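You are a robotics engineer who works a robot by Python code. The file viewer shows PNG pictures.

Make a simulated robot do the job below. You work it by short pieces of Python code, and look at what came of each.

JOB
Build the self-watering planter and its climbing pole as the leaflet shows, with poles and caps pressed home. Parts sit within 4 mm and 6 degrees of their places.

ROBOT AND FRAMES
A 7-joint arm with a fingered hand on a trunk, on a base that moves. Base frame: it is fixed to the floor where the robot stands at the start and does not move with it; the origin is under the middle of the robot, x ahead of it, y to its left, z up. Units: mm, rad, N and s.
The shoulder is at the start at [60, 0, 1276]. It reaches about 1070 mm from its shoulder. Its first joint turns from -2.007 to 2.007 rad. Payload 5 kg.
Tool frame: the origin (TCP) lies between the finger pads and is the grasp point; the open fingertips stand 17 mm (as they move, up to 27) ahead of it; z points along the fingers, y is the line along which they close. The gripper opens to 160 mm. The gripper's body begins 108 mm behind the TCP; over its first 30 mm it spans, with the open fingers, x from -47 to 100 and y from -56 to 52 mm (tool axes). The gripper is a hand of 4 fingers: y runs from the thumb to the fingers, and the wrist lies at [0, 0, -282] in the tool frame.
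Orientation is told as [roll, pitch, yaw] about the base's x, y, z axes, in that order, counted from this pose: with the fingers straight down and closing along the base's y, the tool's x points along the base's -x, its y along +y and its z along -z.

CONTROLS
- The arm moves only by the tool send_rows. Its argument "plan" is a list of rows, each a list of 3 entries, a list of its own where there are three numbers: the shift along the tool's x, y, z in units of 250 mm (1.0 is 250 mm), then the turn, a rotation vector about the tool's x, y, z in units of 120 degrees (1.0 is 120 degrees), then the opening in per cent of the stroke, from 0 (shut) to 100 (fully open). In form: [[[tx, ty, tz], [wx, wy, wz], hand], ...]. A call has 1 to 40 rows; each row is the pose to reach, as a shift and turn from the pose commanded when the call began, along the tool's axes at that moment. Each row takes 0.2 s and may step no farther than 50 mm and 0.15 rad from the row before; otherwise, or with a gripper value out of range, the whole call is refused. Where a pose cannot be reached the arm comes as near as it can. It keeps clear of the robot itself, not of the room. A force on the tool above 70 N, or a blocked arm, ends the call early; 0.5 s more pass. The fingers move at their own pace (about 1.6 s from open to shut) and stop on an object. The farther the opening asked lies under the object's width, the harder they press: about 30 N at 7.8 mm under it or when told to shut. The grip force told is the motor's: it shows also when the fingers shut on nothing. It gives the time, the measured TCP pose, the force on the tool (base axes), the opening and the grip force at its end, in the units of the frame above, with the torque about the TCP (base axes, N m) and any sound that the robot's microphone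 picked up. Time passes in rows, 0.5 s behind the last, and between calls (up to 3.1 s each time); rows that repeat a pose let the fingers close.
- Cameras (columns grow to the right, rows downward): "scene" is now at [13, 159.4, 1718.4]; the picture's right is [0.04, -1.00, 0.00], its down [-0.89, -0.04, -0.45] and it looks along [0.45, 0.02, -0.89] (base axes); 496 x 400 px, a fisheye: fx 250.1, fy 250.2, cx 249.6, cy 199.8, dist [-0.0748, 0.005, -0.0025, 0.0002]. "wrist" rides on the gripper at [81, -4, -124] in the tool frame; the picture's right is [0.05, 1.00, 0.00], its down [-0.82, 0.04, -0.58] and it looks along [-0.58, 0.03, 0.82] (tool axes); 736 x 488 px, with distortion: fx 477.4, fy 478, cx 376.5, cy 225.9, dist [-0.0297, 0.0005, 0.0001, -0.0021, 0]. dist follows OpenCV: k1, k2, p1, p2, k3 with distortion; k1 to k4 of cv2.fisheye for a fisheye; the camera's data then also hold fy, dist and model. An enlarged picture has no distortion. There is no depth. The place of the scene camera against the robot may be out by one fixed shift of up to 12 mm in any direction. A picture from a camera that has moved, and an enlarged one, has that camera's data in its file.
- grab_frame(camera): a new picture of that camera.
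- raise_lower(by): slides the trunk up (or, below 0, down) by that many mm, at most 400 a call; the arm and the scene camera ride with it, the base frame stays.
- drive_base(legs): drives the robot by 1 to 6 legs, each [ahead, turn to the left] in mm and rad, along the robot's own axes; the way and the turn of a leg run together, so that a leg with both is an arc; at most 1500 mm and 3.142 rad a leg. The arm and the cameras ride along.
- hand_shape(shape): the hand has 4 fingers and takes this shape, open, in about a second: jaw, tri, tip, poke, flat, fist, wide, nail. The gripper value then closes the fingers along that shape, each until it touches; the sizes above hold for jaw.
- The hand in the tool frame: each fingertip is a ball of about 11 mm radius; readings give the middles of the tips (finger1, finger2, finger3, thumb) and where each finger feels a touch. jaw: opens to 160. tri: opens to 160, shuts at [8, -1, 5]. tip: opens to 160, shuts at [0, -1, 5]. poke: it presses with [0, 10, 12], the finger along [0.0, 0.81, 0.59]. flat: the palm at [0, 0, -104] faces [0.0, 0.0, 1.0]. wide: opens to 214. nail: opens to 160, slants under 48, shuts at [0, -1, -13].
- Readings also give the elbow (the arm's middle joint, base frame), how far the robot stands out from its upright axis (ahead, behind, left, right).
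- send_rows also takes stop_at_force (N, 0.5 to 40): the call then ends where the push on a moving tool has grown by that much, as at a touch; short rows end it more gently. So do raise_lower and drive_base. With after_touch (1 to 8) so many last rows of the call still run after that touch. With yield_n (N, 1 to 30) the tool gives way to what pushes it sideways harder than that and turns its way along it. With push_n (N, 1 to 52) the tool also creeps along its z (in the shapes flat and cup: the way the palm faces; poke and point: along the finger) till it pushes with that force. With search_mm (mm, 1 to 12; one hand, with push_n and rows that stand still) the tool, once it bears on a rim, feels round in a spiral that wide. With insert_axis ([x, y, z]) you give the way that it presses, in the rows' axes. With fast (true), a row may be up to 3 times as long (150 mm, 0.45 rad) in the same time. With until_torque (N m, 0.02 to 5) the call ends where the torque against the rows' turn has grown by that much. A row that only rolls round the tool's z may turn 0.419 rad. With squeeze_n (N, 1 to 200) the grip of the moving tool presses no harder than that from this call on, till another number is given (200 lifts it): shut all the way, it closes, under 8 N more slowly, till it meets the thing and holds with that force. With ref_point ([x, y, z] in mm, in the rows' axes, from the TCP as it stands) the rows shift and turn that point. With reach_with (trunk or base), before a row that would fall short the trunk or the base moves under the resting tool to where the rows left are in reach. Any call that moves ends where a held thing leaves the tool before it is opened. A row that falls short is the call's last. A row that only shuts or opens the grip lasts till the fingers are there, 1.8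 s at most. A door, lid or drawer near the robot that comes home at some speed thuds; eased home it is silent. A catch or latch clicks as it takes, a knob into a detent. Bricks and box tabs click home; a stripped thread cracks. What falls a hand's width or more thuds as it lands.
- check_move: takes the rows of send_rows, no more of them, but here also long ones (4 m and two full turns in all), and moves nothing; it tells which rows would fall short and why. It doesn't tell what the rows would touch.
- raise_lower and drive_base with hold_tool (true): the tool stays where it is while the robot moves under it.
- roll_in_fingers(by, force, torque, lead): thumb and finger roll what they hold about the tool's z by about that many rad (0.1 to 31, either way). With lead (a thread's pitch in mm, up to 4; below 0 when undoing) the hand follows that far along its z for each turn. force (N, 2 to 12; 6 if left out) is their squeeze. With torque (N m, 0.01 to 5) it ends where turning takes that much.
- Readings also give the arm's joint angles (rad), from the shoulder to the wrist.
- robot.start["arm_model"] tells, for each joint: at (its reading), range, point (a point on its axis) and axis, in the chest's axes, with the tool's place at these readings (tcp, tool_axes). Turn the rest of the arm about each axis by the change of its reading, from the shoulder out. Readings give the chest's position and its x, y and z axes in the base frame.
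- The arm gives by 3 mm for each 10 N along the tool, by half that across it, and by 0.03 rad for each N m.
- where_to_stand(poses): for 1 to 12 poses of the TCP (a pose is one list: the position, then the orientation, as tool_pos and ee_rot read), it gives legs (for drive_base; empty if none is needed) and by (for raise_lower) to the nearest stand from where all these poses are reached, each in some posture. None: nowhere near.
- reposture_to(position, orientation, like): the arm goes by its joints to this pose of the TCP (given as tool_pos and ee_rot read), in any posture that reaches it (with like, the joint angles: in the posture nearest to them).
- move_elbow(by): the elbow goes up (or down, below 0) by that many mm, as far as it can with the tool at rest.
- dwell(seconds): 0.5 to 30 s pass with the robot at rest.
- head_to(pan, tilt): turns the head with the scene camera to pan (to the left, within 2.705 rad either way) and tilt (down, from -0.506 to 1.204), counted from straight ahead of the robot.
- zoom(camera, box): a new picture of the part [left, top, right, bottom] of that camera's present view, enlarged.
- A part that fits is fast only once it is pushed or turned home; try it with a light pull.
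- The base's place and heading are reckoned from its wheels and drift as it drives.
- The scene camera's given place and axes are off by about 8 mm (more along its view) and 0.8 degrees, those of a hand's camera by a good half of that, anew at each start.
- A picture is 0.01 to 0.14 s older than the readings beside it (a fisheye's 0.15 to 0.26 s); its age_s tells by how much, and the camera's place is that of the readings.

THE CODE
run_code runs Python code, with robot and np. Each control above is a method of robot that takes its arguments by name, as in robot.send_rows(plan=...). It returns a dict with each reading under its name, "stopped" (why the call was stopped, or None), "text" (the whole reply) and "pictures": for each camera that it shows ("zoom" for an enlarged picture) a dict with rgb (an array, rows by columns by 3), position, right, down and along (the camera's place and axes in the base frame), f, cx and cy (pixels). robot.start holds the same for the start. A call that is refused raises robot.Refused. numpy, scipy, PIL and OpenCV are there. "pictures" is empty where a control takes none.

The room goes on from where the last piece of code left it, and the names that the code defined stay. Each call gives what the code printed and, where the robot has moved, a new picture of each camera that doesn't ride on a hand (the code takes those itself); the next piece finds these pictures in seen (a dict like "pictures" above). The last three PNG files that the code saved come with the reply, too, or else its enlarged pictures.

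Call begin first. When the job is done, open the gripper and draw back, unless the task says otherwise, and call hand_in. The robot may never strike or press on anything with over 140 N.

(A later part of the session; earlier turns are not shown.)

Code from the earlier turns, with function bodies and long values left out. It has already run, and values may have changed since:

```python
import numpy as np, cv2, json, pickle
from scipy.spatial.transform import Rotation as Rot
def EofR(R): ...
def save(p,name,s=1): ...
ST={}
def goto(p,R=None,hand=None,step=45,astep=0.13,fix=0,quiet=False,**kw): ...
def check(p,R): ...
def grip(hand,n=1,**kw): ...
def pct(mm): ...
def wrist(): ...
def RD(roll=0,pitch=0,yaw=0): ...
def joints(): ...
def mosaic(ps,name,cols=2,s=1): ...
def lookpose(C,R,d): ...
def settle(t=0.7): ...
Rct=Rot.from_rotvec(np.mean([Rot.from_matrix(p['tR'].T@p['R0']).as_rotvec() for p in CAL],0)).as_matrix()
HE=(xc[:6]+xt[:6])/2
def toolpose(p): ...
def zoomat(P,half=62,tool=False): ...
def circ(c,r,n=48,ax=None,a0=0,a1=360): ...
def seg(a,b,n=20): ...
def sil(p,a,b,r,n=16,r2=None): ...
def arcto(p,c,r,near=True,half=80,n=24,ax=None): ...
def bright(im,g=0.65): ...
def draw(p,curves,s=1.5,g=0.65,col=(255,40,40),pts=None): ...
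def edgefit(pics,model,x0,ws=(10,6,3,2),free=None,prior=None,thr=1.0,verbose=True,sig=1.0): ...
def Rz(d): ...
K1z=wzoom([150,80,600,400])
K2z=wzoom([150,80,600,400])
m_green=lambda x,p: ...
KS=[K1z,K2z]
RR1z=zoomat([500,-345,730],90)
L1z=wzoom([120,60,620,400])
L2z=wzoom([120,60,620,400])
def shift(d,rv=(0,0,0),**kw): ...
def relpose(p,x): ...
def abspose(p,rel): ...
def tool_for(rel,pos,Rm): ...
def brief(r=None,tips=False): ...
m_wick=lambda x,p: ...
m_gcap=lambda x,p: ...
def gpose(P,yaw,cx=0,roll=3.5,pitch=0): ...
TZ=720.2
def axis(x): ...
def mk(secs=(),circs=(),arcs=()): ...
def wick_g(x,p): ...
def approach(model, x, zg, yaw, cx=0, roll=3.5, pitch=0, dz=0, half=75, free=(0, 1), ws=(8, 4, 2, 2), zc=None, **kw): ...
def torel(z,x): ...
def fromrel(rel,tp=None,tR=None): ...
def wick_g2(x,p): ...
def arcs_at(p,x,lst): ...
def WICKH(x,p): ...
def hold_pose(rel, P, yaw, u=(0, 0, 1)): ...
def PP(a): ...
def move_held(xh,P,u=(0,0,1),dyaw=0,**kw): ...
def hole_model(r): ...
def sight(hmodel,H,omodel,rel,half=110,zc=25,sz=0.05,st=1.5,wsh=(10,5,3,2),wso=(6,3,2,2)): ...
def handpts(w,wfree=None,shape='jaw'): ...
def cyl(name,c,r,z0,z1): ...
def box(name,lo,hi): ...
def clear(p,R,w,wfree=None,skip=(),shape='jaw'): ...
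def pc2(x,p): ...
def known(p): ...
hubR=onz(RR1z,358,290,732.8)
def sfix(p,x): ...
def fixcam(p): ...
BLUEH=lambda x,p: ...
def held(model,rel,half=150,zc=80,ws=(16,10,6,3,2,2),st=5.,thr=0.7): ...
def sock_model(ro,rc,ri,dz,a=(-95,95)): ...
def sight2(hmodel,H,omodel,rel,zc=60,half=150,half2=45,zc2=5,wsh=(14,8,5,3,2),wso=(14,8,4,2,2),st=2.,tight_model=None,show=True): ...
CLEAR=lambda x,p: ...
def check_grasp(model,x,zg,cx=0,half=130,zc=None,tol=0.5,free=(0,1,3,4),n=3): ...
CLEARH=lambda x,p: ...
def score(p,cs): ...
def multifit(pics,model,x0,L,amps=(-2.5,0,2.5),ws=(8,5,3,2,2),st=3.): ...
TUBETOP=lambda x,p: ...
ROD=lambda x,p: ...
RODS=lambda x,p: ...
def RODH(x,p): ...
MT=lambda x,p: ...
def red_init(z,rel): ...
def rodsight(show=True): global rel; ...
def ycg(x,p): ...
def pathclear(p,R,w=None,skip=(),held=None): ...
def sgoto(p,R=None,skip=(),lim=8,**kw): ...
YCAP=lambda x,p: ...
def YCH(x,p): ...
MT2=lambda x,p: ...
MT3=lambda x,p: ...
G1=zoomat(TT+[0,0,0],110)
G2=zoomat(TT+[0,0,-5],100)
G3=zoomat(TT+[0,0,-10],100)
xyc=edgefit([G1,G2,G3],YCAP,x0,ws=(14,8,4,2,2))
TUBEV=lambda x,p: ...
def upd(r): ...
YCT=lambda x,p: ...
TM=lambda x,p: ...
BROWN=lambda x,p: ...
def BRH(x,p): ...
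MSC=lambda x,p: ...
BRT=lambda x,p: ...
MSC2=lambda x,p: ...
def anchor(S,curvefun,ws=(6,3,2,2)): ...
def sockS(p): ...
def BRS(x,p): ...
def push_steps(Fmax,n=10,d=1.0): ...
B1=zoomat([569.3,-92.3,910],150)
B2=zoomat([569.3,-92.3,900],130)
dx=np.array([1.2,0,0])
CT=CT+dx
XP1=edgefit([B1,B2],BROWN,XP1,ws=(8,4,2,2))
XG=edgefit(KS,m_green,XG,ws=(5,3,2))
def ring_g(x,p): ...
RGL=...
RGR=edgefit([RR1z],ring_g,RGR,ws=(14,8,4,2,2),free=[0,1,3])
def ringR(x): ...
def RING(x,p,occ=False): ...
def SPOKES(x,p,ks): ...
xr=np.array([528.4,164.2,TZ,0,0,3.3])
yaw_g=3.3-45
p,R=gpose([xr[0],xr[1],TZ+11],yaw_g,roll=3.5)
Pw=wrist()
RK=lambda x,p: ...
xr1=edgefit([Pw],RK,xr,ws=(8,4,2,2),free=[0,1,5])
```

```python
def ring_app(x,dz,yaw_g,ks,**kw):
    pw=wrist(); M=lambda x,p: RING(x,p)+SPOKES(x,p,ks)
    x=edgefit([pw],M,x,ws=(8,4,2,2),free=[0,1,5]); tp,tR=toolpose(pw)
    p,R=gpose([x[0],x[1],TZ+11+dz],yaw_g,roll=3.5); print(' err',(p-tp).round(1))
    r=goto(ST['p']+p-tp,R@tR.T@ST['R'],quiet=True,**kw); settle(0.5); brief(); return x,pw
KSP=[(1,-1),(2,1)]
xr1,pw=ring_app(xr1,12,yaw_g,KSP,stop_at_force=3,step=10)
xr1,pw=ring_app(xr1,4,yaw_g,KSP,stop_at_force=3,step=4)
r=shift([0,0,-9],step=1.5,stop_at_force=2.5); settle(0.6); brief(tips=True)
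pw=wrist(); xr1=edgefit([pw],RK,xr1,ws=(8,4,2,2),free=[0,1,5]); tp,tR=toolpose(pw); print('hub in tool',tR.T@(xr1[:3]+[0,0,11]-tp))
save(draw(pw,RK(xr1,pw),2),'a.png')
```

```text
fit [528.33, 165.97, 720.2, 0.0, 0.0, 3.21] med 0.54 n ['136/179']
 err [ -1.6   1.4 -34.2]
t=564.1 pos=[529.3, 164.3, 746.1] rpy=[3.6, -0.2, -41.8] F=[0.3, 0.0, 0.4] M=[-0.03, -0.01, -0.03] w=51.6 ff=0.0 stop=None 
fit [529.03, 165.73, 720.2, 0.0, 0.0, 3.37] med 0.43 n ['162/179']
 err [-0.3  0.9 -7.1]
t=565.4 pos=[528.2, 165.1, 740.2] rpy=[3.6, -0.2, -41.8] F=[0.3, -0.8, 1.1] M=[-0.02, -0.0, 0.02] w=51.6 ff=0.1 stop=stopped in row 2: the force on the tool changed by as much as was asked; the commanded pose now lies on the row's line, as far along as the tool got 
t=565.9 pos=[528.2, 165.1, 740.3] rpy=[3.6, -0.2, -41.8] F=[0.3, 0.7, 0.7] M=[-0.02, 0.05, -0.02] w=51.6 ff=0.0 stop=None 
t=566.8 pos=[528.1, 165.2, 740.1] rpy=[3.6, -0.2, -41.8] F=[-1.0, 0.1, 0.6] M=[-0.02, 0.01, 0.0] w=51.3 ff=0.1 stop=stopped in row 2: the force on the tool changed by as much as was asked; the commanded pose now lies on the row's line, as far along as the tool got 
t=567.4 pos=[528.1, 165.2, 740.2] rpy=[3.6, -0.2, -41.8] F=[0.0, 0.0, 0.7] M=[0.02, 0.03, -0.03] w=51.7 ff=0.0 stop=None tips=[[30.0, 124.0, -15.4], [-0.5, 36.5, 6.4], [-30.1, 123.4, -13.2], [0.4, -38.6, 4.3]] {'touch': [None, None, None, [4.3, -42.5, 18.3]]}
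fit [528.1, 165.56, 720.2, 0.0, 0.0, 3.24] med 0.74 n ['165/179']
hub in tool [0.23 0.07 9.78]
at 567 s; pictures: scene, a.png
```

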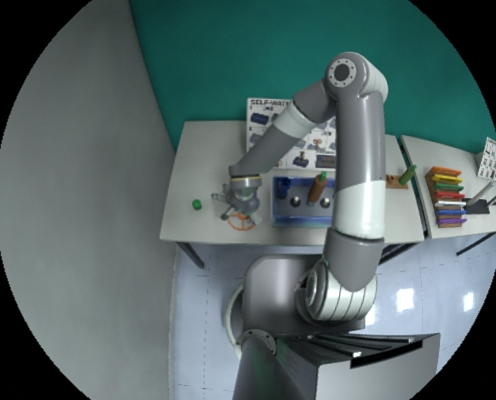

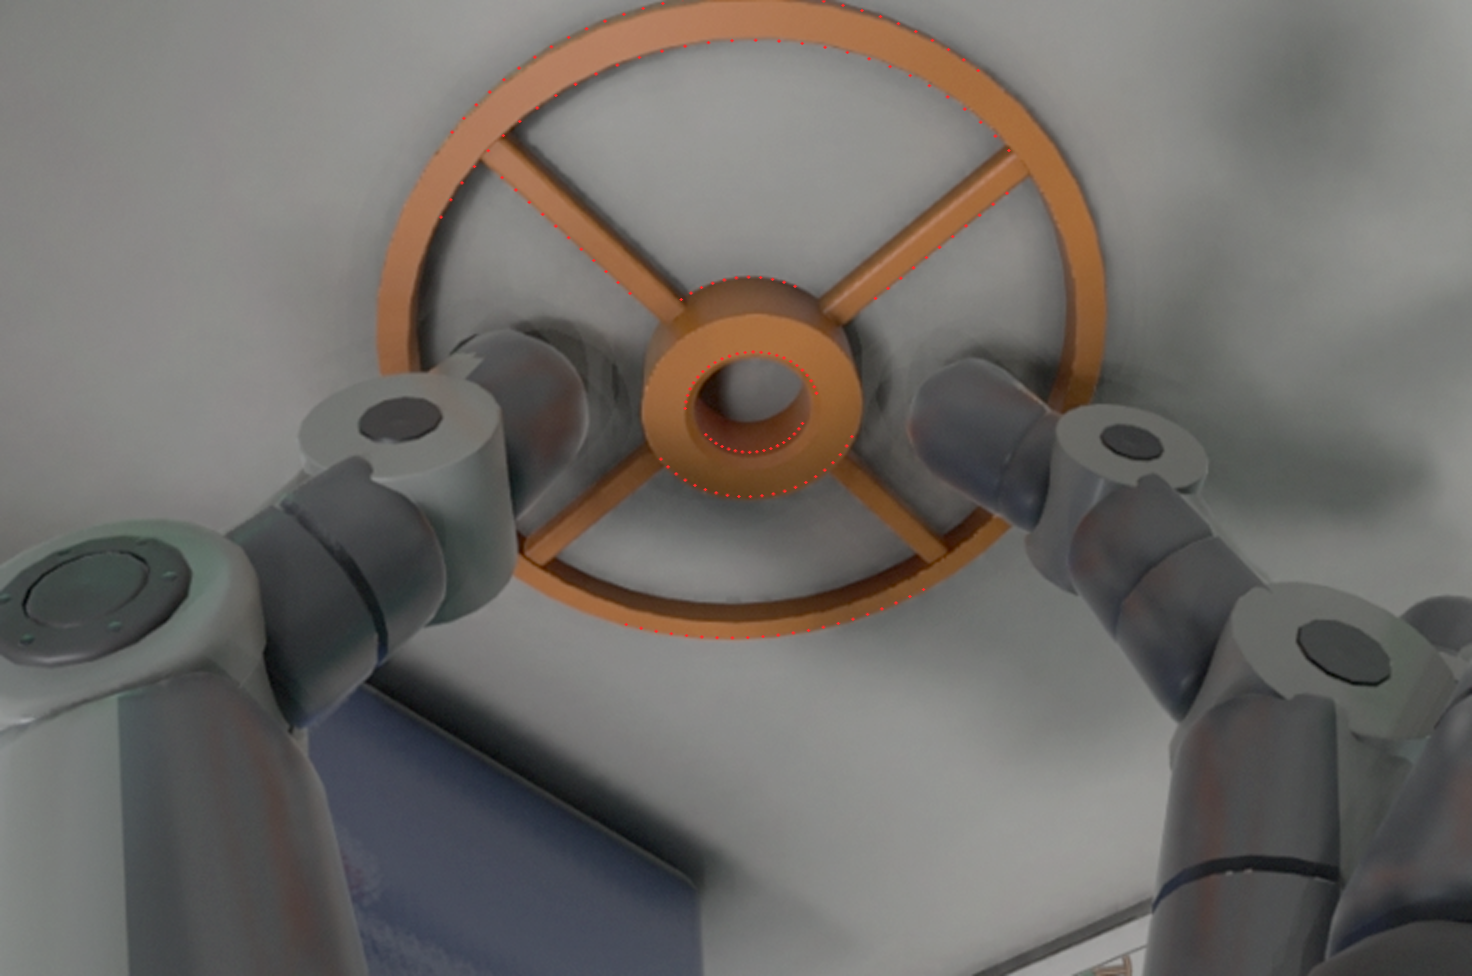

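```python
shift([0,0,45],step=15); 
upd(robot.hand_shape(shape='nail')); ST['hand']=100
for o in (60,47,44,40,36):
    grip(pct(o),n=2)
grip(pct(45),n=2)
pw=wrist(); save(bright(pw['rgb']),'a.png',1.5)
```

```text
t=572.0 pos=[526.3, 164.6, 785.6] rpy=[3.6, -0.1, -41.7] F=[0.1, 0.1, -0.0] M=[0.03, -0.01, 0.01] w=59.1 ff=0.1 stop=None tips=[[30.8, 123.7, -14.9], [0.1, 40.4, -2.8], [-29.4, 122.5, -13.8], [0.0, -42.2, -4.9]] 
t=573.2 pos=[526.3, 164.6, 785.5] rpy=[3.6, -0.1, -41.7] F=[0.1, 0.4, -0.1] M=[0.02, -0.03, -0.02] w=47.3 ff=0.0 stop=None tips=[[29.7, 122.2, -12.3], [0.2, 32.1, -12.4], [-30.0, 121.9, -12.6], [1.2, -35.3, -14.8]] 
t=574.1 pos=[526.3, 164.6, 785.5] rpy=[3.6, -0.1, -41.7] F=[-0.1, -0.1, -0.1] M=[0.0, 0.01, 0.01] w=42.4 ff=0.0 stop=None tips=[[29.1, 122.7, -12.6], [0.2, 32.0, -11.9], [-30.1, 120.9, -11.3], [-0.8, -34.9, -13.6]] 
t=575.0 pos=[526.3, 164.6, 785.5] rpy=[3.6, -0.1, -41.7] F=[-0.2, 0.3, 0.1] M=[0.03, 0.02, 0.03] w=39.3 ff=0.0 stop=None tips=[[29.2, 123.7, -14.3], [0.1, 31.1, -12.0], [-29.7, 121.7, -12.6], [-0.1, -32.1, -14.2]] 
t=575.9 pos=[526.3, 164.6, 785.5] rpy=[3.6, -0.1, -41.7] F=[-0.1, 0.0, 0.1] M=[0.01, -0.03, 0.04] w=34.9 ff=0.0 stop=None tips=[[30.4, 122.7, -12.5], [0.2, 28.6, -12.4], [-30.2, 122.6, -13.3], [-0.4, -30.0, -14.4]] 
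t=576.9 pos=[526.3, 164.6, 785.5] rpy=[3.6, -0.1, -41.7] F=[-0.2, 0.3, 0.3] M=[0.0, 0.01, -0.01] w=46.8 ff=0.0 stop=None tips=[[30.4, 122.7, -12.5], [-0.4, 33.2, -12.7], [-30.2, 122.6, -13.3], [-0.1, -34.5, -14.2]]
at 577 s; pictures: scene, a.png
```

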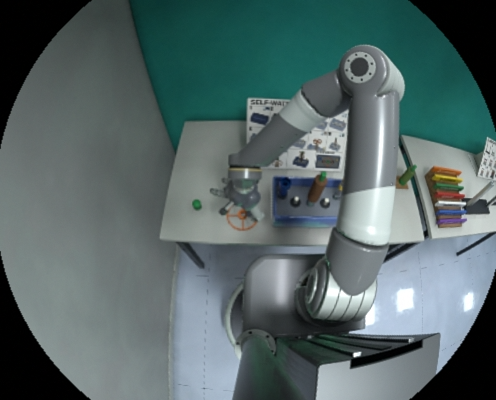

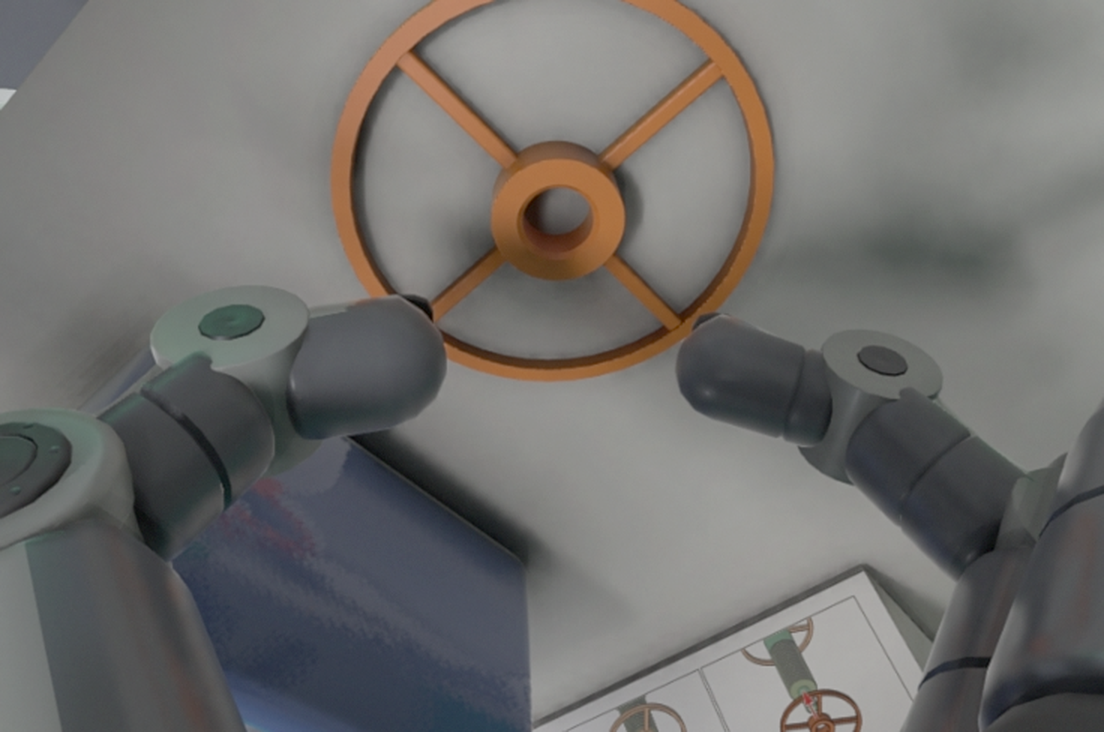

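```python
NM=np.array([0,-0.5,-13.4])
def ring_app(x,ztcp,yaw_g,ks,roll=1.5,**kw):
    pw=wrist(); M=lambda x,p: RING(x,p)+SPOKES(x,p,ks)
    x=edgefit([pw],M,x,ws=(8,4,2,2),free=[0,1,5]); tp,tR=toolpose(pw)
    R=RD(roll,0,yaw_g); p=np.r_[x[:2],0]-R@NM; p[2]=ztcp; print(' err',(p-tp).round(1))
    r=goto(ST['p']+p-tp,R@tR.T@ST['R'],quiet=True,**kw); settle(0.5); brief(); return x,pw
xr1,pw=ring_app(xr1,742,yaw_g,KSP,stop_at_force=3,step=10)
xr1,pw=ring_app(xr1,728,yaw_g,KSP,stop_at_force=3,step=4)
r=shift([0,0,-12],step=1.5,stop_at_force=2.5); settle(0.6); brief(tips=True)
pw=wrist(); xr1=edgefit([pw],RK,xr1,ws=(8,4,2,2),free=[0,1,5]); tp,tR=toolpose(pw); print('hub in tool',tR.T@(xr1[:3]+[0,0,11]-tp))
save(draw(pw,RK(xr1,pw),2),'a.png')
```

```text
fit [527.91, 165.36, 720.2, 0.0, 0.0, 3.36] med 0.39 n ['143/179']
 err [  2.3   1.6 -43. ]
t=579.6 pos=[529.1, 165.9, 742.6] rpy=[1.5, 0.1, -41.4] F=[0.2, 0.1, 0.3] M=[-0.03, -0.04, 0.02] w=46.8 ff=0.1 stop=None 
fit [528.32, 165.86, 720.2, 0.0, 0.0, 3.35] med 0.64 n ['162/179']
 err [ -1.1   0.1 -14.4]
t=581.3 pos=[528.5, 166.2, 728.7] rpy=[1.4, 0.0, -42.1] F=[0.1, -0.1, -0.1] M=[-0.0, -0.01, -0.04] w=46.8 ff=0.1 stop=None 
t=583.3 pos=[530.5, 167.1, 719.1] rpy=[1.3, 0.0, -42.1] F=[0.2, 0.3, 1.3] M=[-0.06, 0.02, 0.01] w=46.8 ff=0.1 stop=stopped in row 8: the force on the tool changed by as much as was asked; the commanded pose now lies on the row's line, as far along as the tool got 
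t=583.9 pos=[530.5, 167.1, 719.2] rpy=[1.3, 0.0, -42.1] F=[0.2, 0.5, 0.9] M=[-0.03, 0.01, -0.01] w=46.8 ff=0.0 stop=None tips=[[30.4, 122.7, -12.5], [-0.4, 33.2, -12.7], [-30.2, 122.6, -13.3], [-0.1, -34.5, -14.2]] {'touch': [None, None, None, [0.3, -59.8, -7.3]]}
fit [528.54, 165.56, 720.2, 0.0, 0.0, 3.22] med 0.56 n ['162/179']
hub in tool [  0.28  -1.35 -11.94]
at 584 s; pictures: scene, a.png
```

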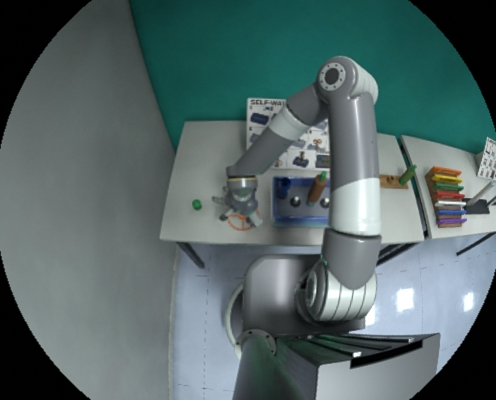

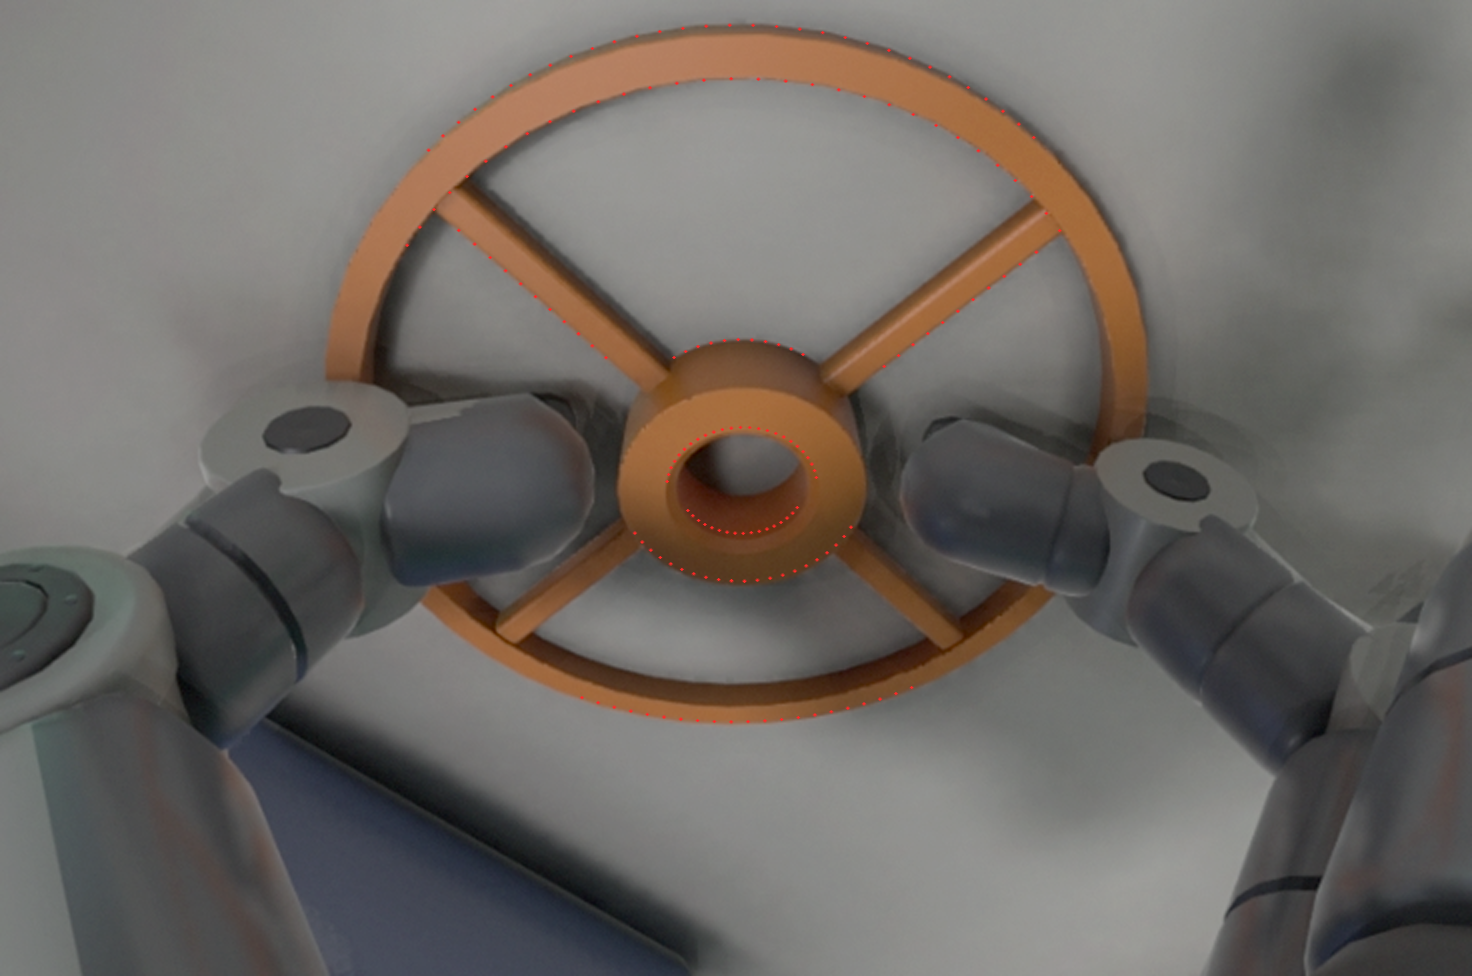

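```python
import inspect
settle(0.6); brief(tips=True); print(ST['hand'])
pw=wrist(); x=edgefit([pw],RK,xr1,ws=(4,2,2),free=[0,1,5]); print(x, relpose(pw,x))
save(draw(pw,RK(x,pw),1.5),'a.png')
```

```text
t=584.5 pos=[530.5, 167.1, 719.2] rpy=[1.3, 0.0, -42.1] F=[0.3, 0.0, 1.0] M=[-0.05, 0.03, 0.04] w=46.8 ff=0.0 stop=None tips=[[30.4, 122.7, -12.5], [-0.4, 33.2, -12.7], [-30.2, 122.6, -13.3], [-0.1, -34.5, -14.2]] {'touch': [None, None, None, [0.5, -59.3, -6.1]]}
28.125
fit [528.48, 165.55, 720.2, 0.0, 0.0, 3.23] med 0.59 n ['162/179']
[528.48 165.55 720.2    0.     0.     3.23] (array([ 0.27, -1.62, -0.94]), array([[-0.7 ,  0.71,  0.  ],
       [ 0.71,  0.7 ,  0.02],
       [ 0.02,  0.02, -1.  ]]))
at 585 s; pictures: scene, a.png
```

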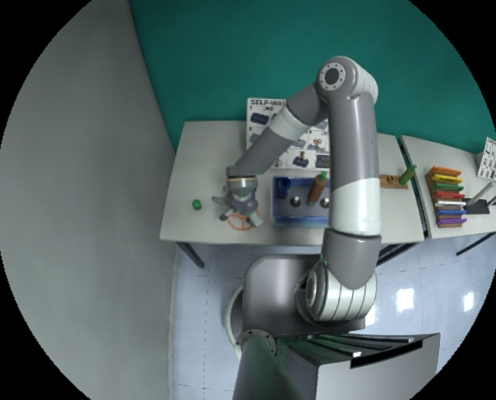

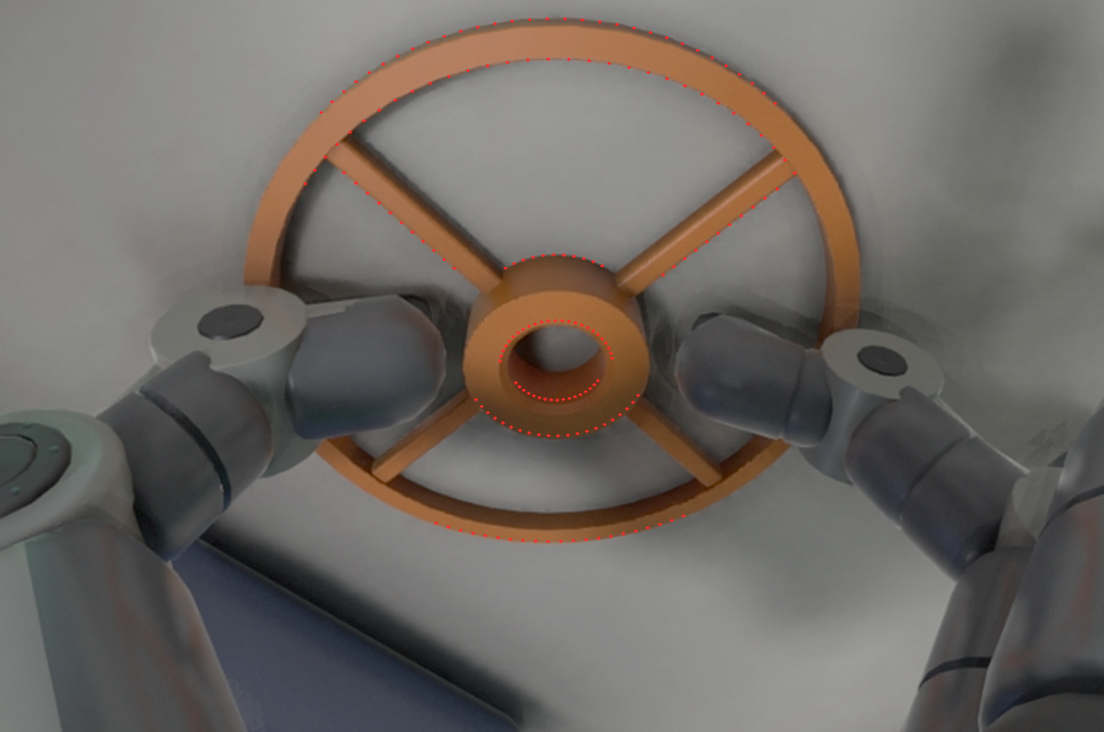

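```python
import dis
r=robot.send_rows(plan=[[[0,0,0],[0,0,0],pct(20)]]*5,squeeze_n=5,push_n=2.5); upd(r); ST['hand']=pct(20); brief(tips=True)
settle(0.6); brief(tips=True)
pw=wrist(); x=edgefit([pw],RK,x,ws=(6,4,2,2),free=[0,1,5]); print(x, relpose(pw,x))
save(draw(pw,RK(x,pw),1.5),'a.png')
```

```text
t=586.1 pos=[529.3, 167.3, 721.0] rpy=[2.1, 0.1, -41.9] F=[0.7, 0.9, 2.6] M=[0.28, -0.2, -0.02] w=31.5 ff=5.1 stop=None tips=[[29.0, 110.5, -4.3], [0.1, 25.4, -11.5], [-29.6, 111.9, -3.7], [0.0, -28.1, -13.7]] {'touch': [[30.0, 111.5, 5.5], [-0.8, 17.1, -11.7], [-30.0, 111.7, 4.8], [-0.3, -16.5, -14.0]]}
t=586.7 pos=[529.3, 167.3, 721.0] rpy=[2.1, 0.1, -42.0] F=[1.2, 1.3, 3.2] M=[0.24, -0.17, -0.01] w=31.5 ff=5.5 stop=None tips=[[29.0, 110.5, -4.3], [0.1, 25.4, -11.5], [-29.6, 111.9, -3.7], [0.0, -28.1, -13.7]] {'touch': [[30.3, 111.8, 4.9], [0.6, 17.4, -12.1], [-30.1, 111.5, 5.3], [-0.3, -16.7, -13.9]]}
fit [529.0, 166.47, 720.2, 0.0, 0.0, 2.13] med 1.01 n ['149/179']
[529.   166.47 720.2    0.     0.     2.13] (array([-0.25, -0.95,  0.07]), array([[-0.72,  0.7 ,  0.  ],
       [ 0.7 ,  0.72,  0.04],
       [ 0.02,  0.03, -1.  ]]))
at 587 s; pictures: scene, a.png
```

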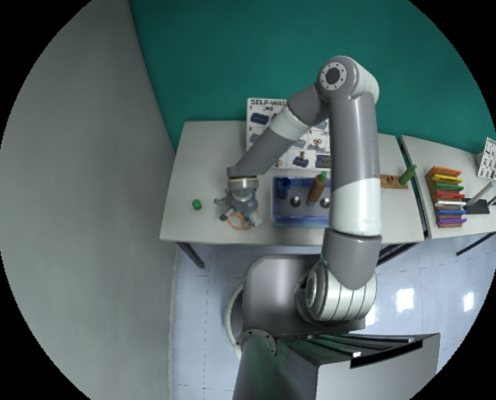

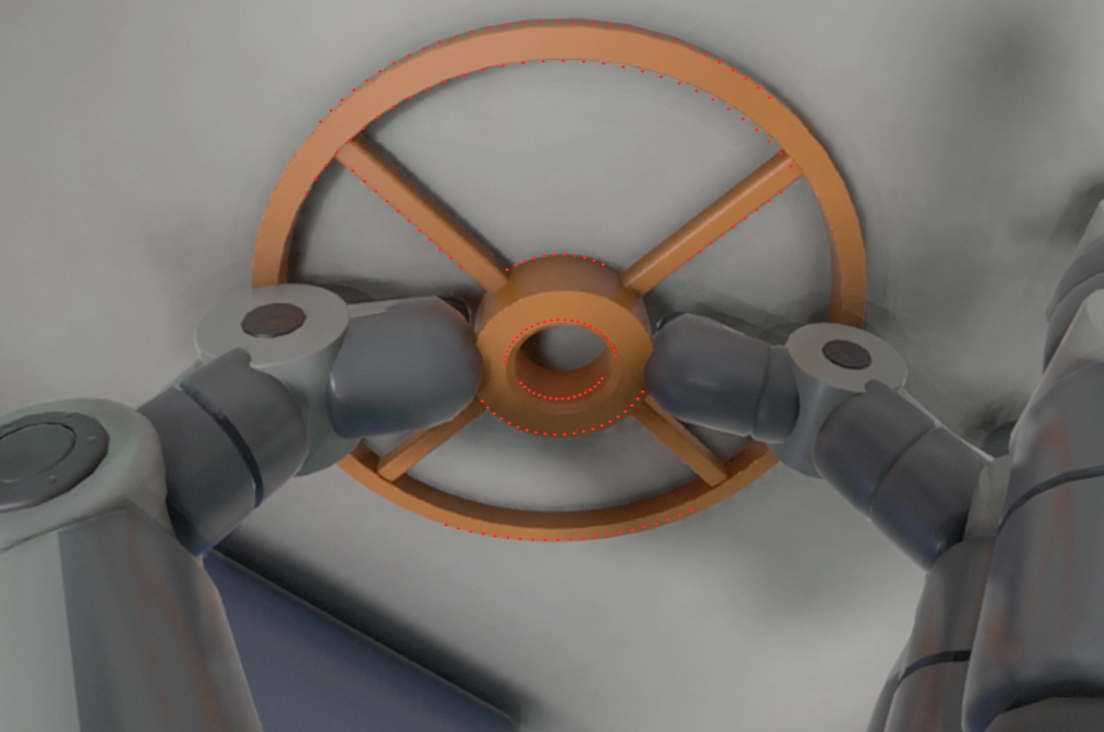

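```python
goto(ST['p']+[0,0,8],ST['R'],step=4,quiet=True); settle(0.6); brief(tips=True)
pw=wrist(); x0=x.copy(); x0[2]+=7
xx=edgefit([pw],RK,x0,ws=(10,6,4,2,2)); print(xx, relpose(pw,xx))
settle(2); brief(tips=True)
pw2=wrist(); xx2=edgefit([pw2],RK,xx,ws=(4,2,2)); print(xx2, relpose(pw2,xx2))
save(draw(pw2,RK(xx2,pw2),1.5),'a.png')
```

```text
t=588.1 pos=[529.9, 166.6, 728.7] rpy=[1.4, -0.1, -41.9] F=[0.1, -0.3, -0.6] M=[0.01, 0.02, -0.02] w=31.3 ff=5.3 stop=None tips=[[29.5, 108.0, -0.6], [0.1, 25.4, -11.5], [-28.9, 110.4, -2.9], [0.0, -28.1, -13.7]] {'touch': [None, [-0.1, 16.7, -12.1], None, [0.4, -17.6, -14.2]]}
fit [528.99, 166.95, 730.96, 0.84, 0.11, 2.55] med 0.37 n ['173/179']
[528.99 166.95 730.96   0.84   0.11   2.55] (array([ 0.65, -0.16, -1.86]), array([[-0.71,  0.7 , -0.01],
       [ 0.7 ,  0.71,  0.02],
       [ 0.02,  0.  , -1.  ]]))
t=590.1 pos=[529.9, 166.6, 728.7] rpy=[1.4, -0.1, -41.9] F=[-0.0, 0.1, -0.3] M=[-0.0, -0.01, -0.02] w=31.3 ff=5.4 stop=None tips=[[29.5, 108.0, -0.6], [0.1, 25.4, -11.5], [-28.9, 110.4, -2.9], [0.0, -28.1, -13.7]] {'touch': [None, [-0.1, 16.8, -11.5], None, [-0.5, -17.1, -13.5]]}
fit [529.03, 166.96, 730.97, 0.88, 0.14, 2.52] med 0.38 n ['173/179']
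[529.03 166.96 730.97   0.88   0.14   2.52] (array([ 0.68, -0.15, -1.92]), array([[-0.71,  0.7 , -0.01],
       [ 0.7 ,  0.71,  0.02],
       [ 0.02,  0.  , -1.  ]]))
at 590 s; pictures: scene, a.png
```

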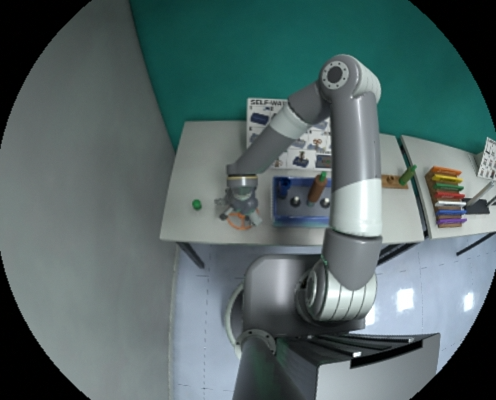

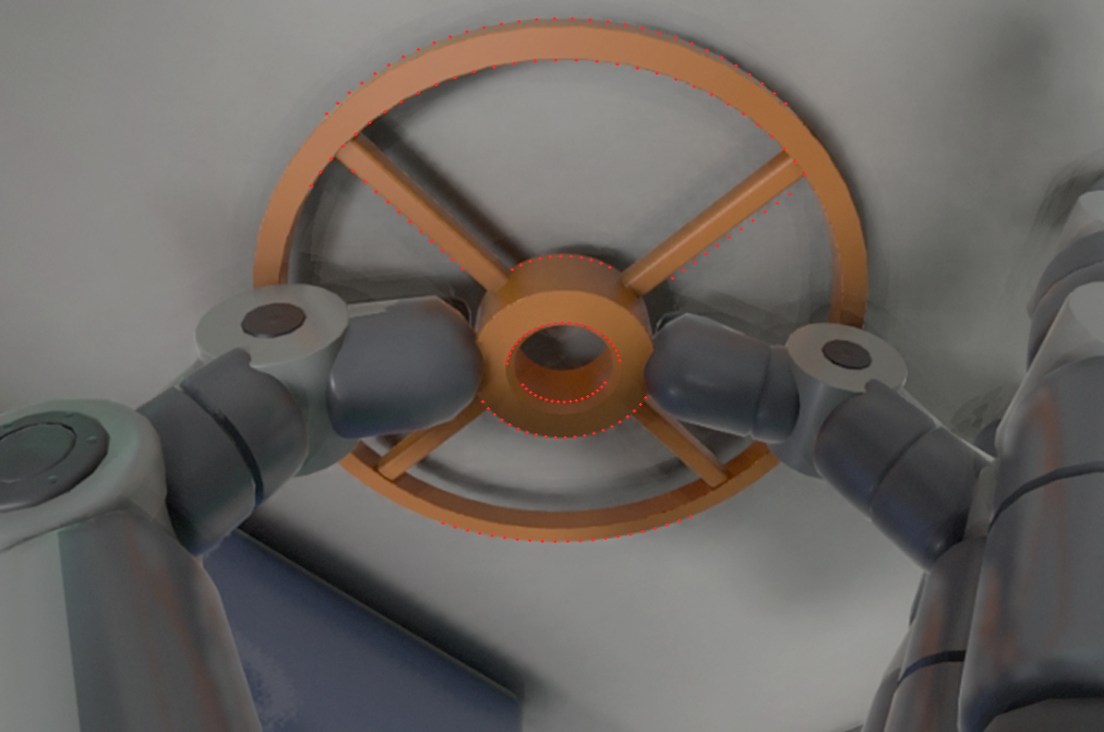

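```python
relR=relpose(pw2,xx2)
goto(ST['p']+[0,0,20],ST['R'],step=8,quiet=True); settle(3); brief(tips=True)
pw=wrist(); xx=edgefit([pw],RK,abspose(pw,relR),ws=(8,4,2,2)); print(relpose(pw,xx))
print(check([530,167,1000],ST['R']), check([568,-91,1000],RD(1,0,-44)), check([568,-91,934],RD(1,0,-44)))
save(draw(pw,RK(xx,pw),1.5),'a.png')
```

```text
t=594.2 pos=[527.5, 167.4, 747.3] rpy=[1.4, -0.1, -41.9] F=[0.1, 0.0, -0.3] M=[-0.0, -0.01, 0.01] w=31.3 ff=4.9 stop=None tips=[[29.5, 108.0, -0.6], [0.1, 25.4, -11.5], [-28.9, 110.4, -2.9], [0.0, -28.1, -13.7]] {'touch': [None, [-0.1, 17.0, -11.6], None, [-0.4, -17.1, -14.1]]}
fit [527.48, 167.85, 749.55, 0.88, 0.18, 2.42] med 0.31 n ['166/179']
(array([ 0.71, -0.17, -2.  ]), array([[-0.71,  0.7 , -0.01],
       [ 0.7 ,  0.71,  0.02],
       [ 0.02,  0.  , -1.  ]]))
every row is in reach
fingertips at the last pose, as now bent (base frame): [[469.0, 435.0, 1004.0], [464.0, 347.0, 1013.0], [525.0, 413.0, 1006.0], [442.0, 298.0, 1014.0]] every row is in reach
fingertips at the last pose, as now bent (base frame): [[590.0, 201.0, 1003.0], [582.0, 114.0, 1013.0], [646.0, 178.0, 1005.0], [558.0, 65.0, 1014.0]] every row is in reach
fingertips at the last pose, as now bent (base frame): [[590.0, 201.0, 938.0], [582.0, 114.0, 947.0], [646.0, 178.0, 939.0], [558.0, 65.0, 948.0]]
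at 594 s; pictures: scene, a.png
```

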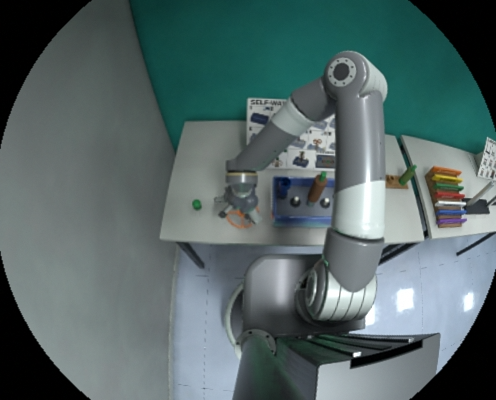

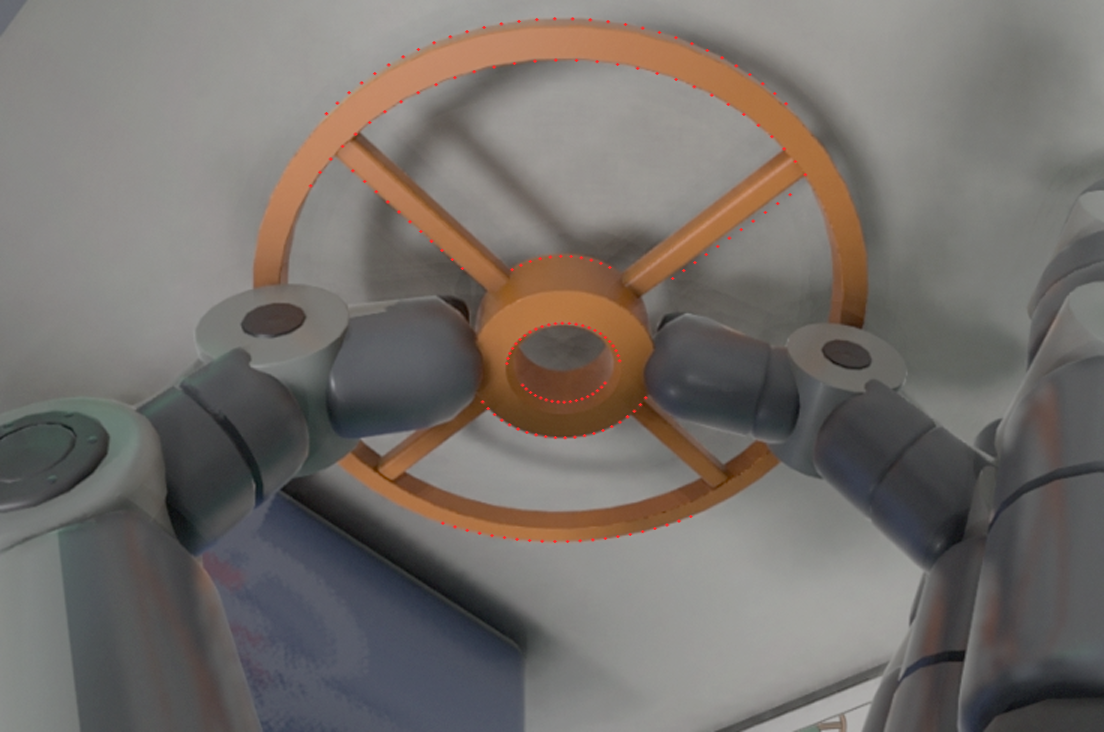

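```python
def SPK2(x,p,ks=(1,2),rs=2.4,zs=2.6):
    c=np.array(x[:3]);R=ringR(x);cs=[]
    for k in ks:
        Rk=R@Rz(90*k); a=c+Rk@[26,0,zs]; b=c+Rk@[51,0,zs]; u=(b-a)/np.linalg.norm(b-a)
        n=np.cross(u,p['position']-(a+b)/2); n/=np.linalg.norm(n)
        cs+= [seg(a+rs*n,b+rs*n,10),seg(a-rs*n,b-rs*n,10)]
    return cs
RK2=lambda x,p: RING(x,p)+SPK2(x,p)
goto([528,167,860],ST['R'],step=20,quiet=True); settle(0.7); brief(tips=True)
pw=wrist(); xx=edgefit([pw],RK2,abspose(pw,relR),ws=(10,6,4,2,2)); print(relpose(pw,xx))
save(draw(pw,RK2(xx,pw),1.5),'a.png')
```

```text
t=596.5 pos=[529.6, 166.8, 862.4] rpy=[1.4, 0.0, -41.9] F=[-0.1, -0.0, -0.1] M=[0.01, 0.01, 0.01] w=30.8 ff=5.3 stop=None tips=[[30.1, 109.6, -2.2], [0.1, 25.4, -11.5], [-29.3, 110.1, -3.5], [0.6, -26.2, -13.8]] {'touch': [None, [0.0, 18.4, -12.6], None, [-0.2, -17.0, -14.4]]}
fit [530.05, 167.48, 864.64, -0.46, 1.25, 3.01] med 0.4 n ['183/201']
(array([ 0.66, -0.03, -2.05]), array([[-0.71,  0.71, -0.01],
       [ 0.71,  0.71,  0.05],
       [ 0.04,  0.03, -1.  ]]))
at 596 s; pictures: scene, a.png
```

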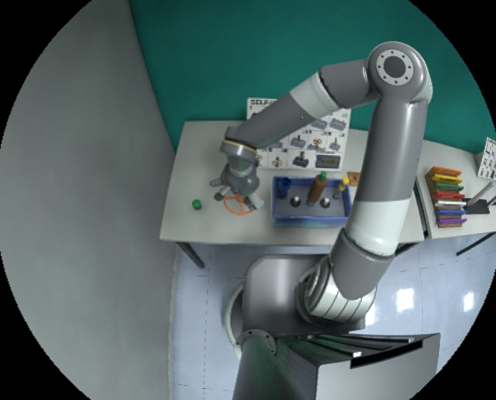

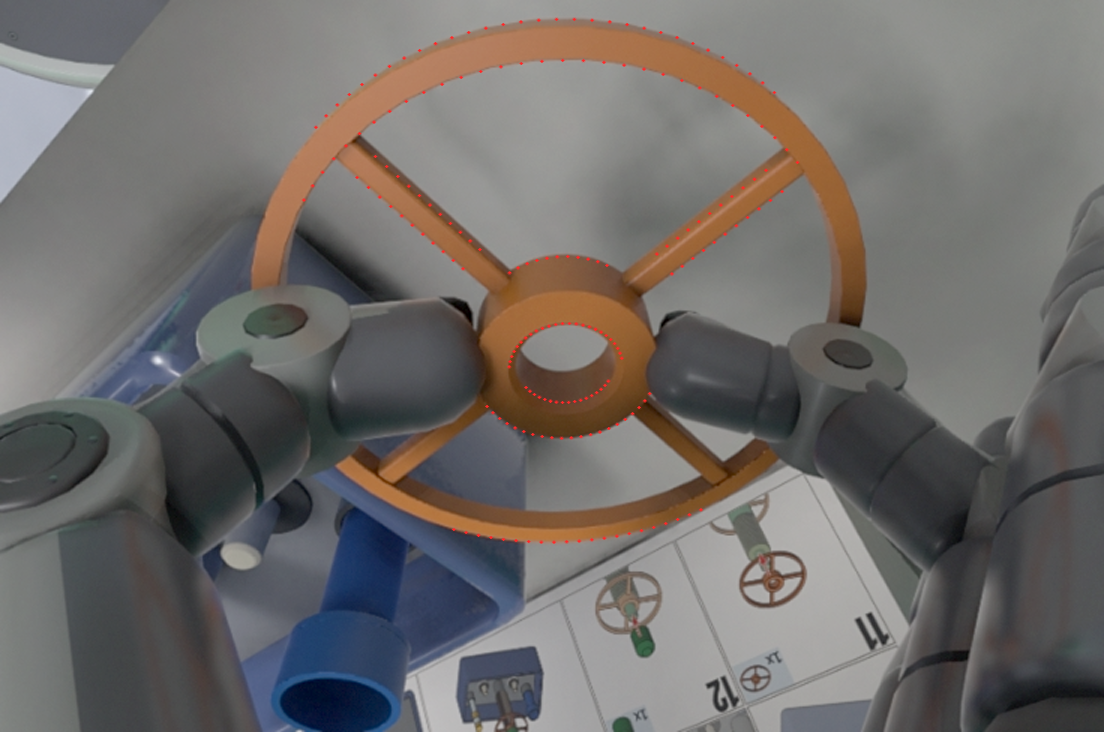

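```python
def RK2(x,p): return RING(x,p)+SPK2(x,p,rs=3.0,zs=3.0)
settle(1.5); brief(tips=True)
pw=wrist(); xx=edgefit([pw],RK2,xx,ws=(6,4,2,2)); print(relpose(pw,xx))
save(draw(pw,RK2(xx,pw),1.5),'a.png')
```

```text
t=598.0 pos=[529.6, 166.7, 862.3] rpy=[1.4, 0.0, -41.9] F=[-0.2, -0.0, -0.1] M=[0.01, -0.0, -0.01] w=30.8 ff=5.8 stop=None tips=[[30.1, 109.6, -2.2], [0.1, 25.4, -11.5], [-29.3, 110.1, -3.5], [0.6, -26.2, -13.8]] {'touch': [None, [-0.6, 17.5, -12.4], None, [0.4, -16.7, -14.0]]}
fit [529.96, 167.5, 864.86, -0.36, 1.52, 1.83] med 0.5 n ['184/201']
(array([ 0.76, -0.03, -2.32]), array([[-0.72,  0.69, -0.01],
       [ 0.69,  0.72,  0.05],
       [ 0.04,  0.02, -1.  ]]))
at 598 s; pictures: scene, a.png
```

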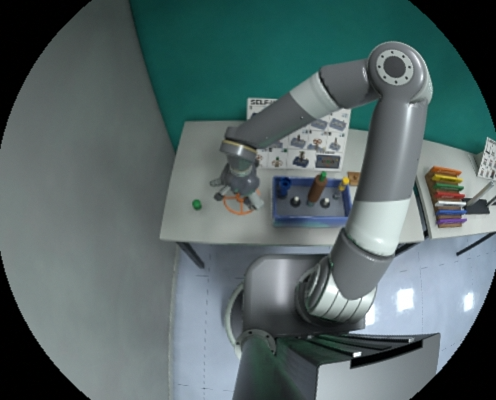

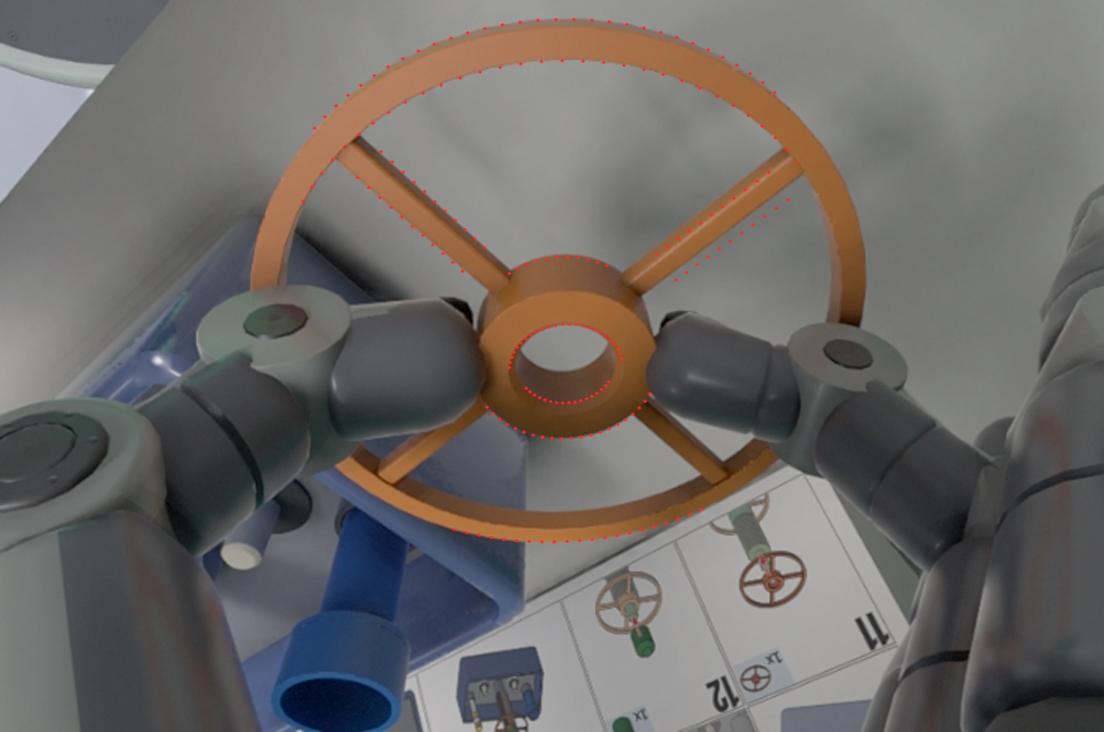

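```python
def RK2(x,p): return RING(x,p)+SPK2(x,p,rs=2.6,zs=2.2)
xx=edgefit([pw],RK2,np.r_[xx[:5],3.0],ws=(4,2,2)); relR=relpose(pw,xx)
goto([529,167,1000],ST['R'],step=18,quiet=True)
pT,RT=tool_for(relR,[568.5,-91.3,1000],Rz(0.2)); print(pT,np.degrees(EofR(RT)))
goto(pT,RT,step=18,quiet=True); settle(0.7); brief(tips=True)
pw=wrist(); xx=edgefit([pw],RK2,abspose(pw,relR),ws=(6,4,2,2)); print(relpose(pw,xx))
print(XP1)
save(draw(pw,RK2(xx,pw)+BRT(XP1,pw),1.5),'a.png')
```

```text
fit [530.1, 167.41, 864.42, -0.71, 1.3, 3.06] med 0.37 n ['192/201']
[569.   -91.66 998.12] [  2.81  -0.38 -44.78]
t=604.0 pos=[568.8, -93.0, 999.0] rpy=[2.5, -0.5, -44.3] F=[0.1, 0.0, -0.4] M=[0.0, 0.0, 0.02] w=31.3 ff=4.9 stop=None tips=[[30.1, 109.6, -2.2], [0.1, 25.4, -11.5], [-29.3, 110.1, -3.5], [0.0, -28.0, -13.2]] {'touch': [None, [0.2, 17.8, -12.6], None, [0.4, -16.4, -13.6]]}
fit [568.06, -92.78, 1000.37, 1.32, -0.55, 1.98] med 0.54 n ['190/201']
(array([ 0.72, -0.25, -2.42]), array([[-0.69,  0.72, -0.02],
       [ 0.72,  0.69,  0.02],
       [ 0.03,  0.  , -1.  ]]))
[568.54 -90.92 811.25   0.07   0.04]
at 604 s; pictures: scene, a.png
```

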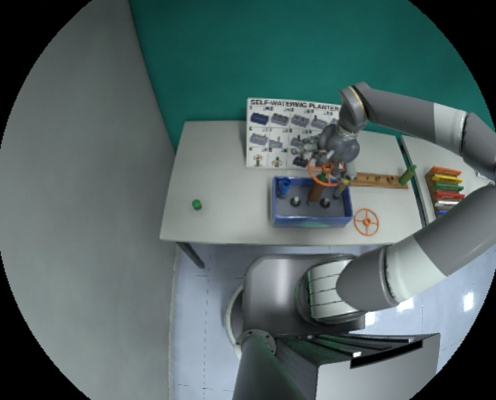

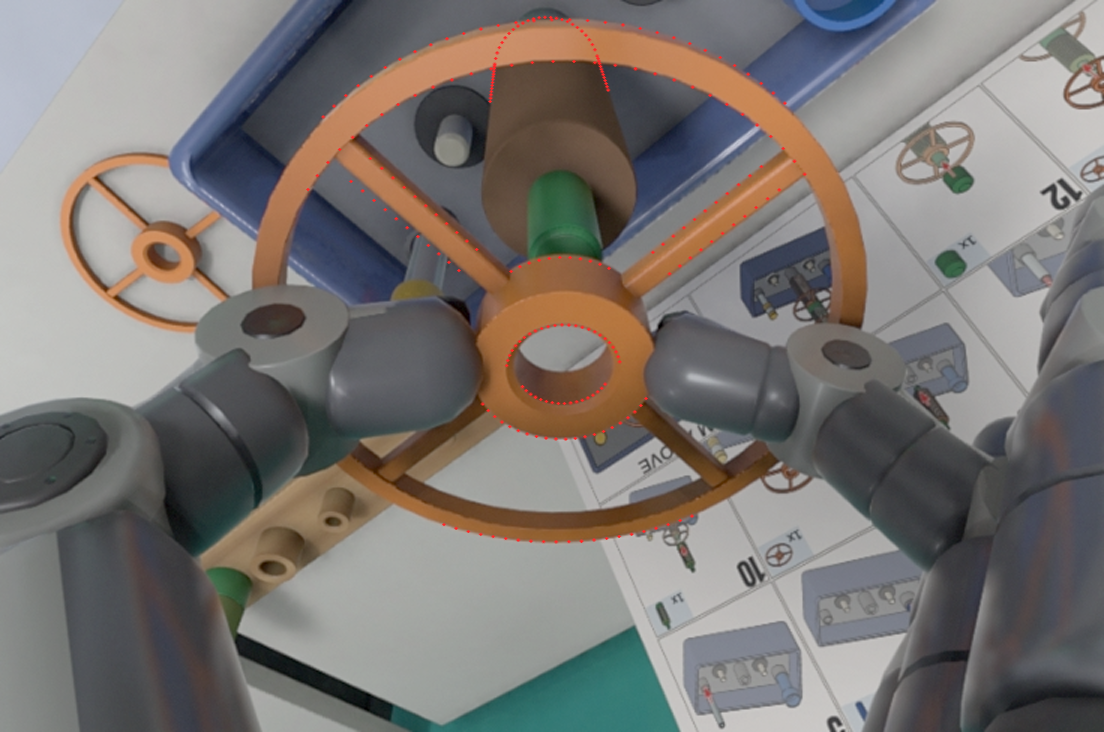

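```python
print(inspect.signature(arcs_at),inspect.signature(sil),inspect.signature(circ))
print([np.round(c[[0,-1]],1).tolist() for c in BROWN(XP1,pw)])
def SPG(x,p,zs=(3,24),zp=(-35,-3)):
    # x: centre of the shoulder
    c=np.array(x[:3]); v=p['position']-c; a=np.degrees(np.arctan2(v[1],v[0])); I=np.eye(3)
    cs=[circ(c,22.15,30,I,a-110,a+110),circ(c,8.75,16,I,a-65,a+65)]
    d=np.linalg.norm(v[:2])
    for r,(z0,z1) in ((8.75,zs),(22.15,zp)):
        b=np.degrees(np.arccos(r/d))
        for s in (-1,1):
            e=r*np.array([np.cos(np.radians(a+s*b)),np.sin(np.radians(a+s*b)),0]); cs.append(seg(c+e+[0,0,z0],c+e+[0,0,z1],10))
    return cs
S1=np.array([568.5,-91,934.])
z=zoomat([568.5,-91,965],90)
s=edgefit([z],SPG,S1,ws=(14,8,4,2,2),free=[0,1],thr=0.7)
HUB=lambda x,p: RING(x,p)[3:]
h=edgefit([z],HUB,abspose(z,relR),ws=(8,4,2,2),free=[0,1],thr=0.7)
print(h[:3]-s)
save(draw(z,SPG(s,z)+HUB(h,z),1.5),'a.png')
```

```text
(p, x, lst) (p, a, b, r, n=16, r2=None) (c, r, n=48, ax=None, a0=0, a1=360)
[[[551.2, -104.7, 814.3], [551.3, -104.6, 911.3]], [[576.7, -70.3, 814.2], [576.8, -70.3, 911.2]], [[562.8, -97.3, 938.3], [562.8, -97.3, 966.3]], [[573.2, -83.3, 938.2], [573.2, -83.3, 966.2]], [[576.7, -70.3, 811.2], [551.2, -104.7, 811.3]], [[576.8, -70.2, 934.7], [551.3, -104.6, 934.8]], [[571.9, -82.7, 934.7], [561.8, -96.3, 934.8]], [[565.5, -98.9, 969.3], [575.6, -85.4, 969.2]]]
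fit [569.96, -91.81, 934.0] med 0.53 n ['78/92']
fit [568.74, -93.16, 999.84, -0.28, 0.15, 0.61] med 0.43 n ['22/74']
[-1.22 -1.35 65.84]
at 604 s; pictures: a.png
```

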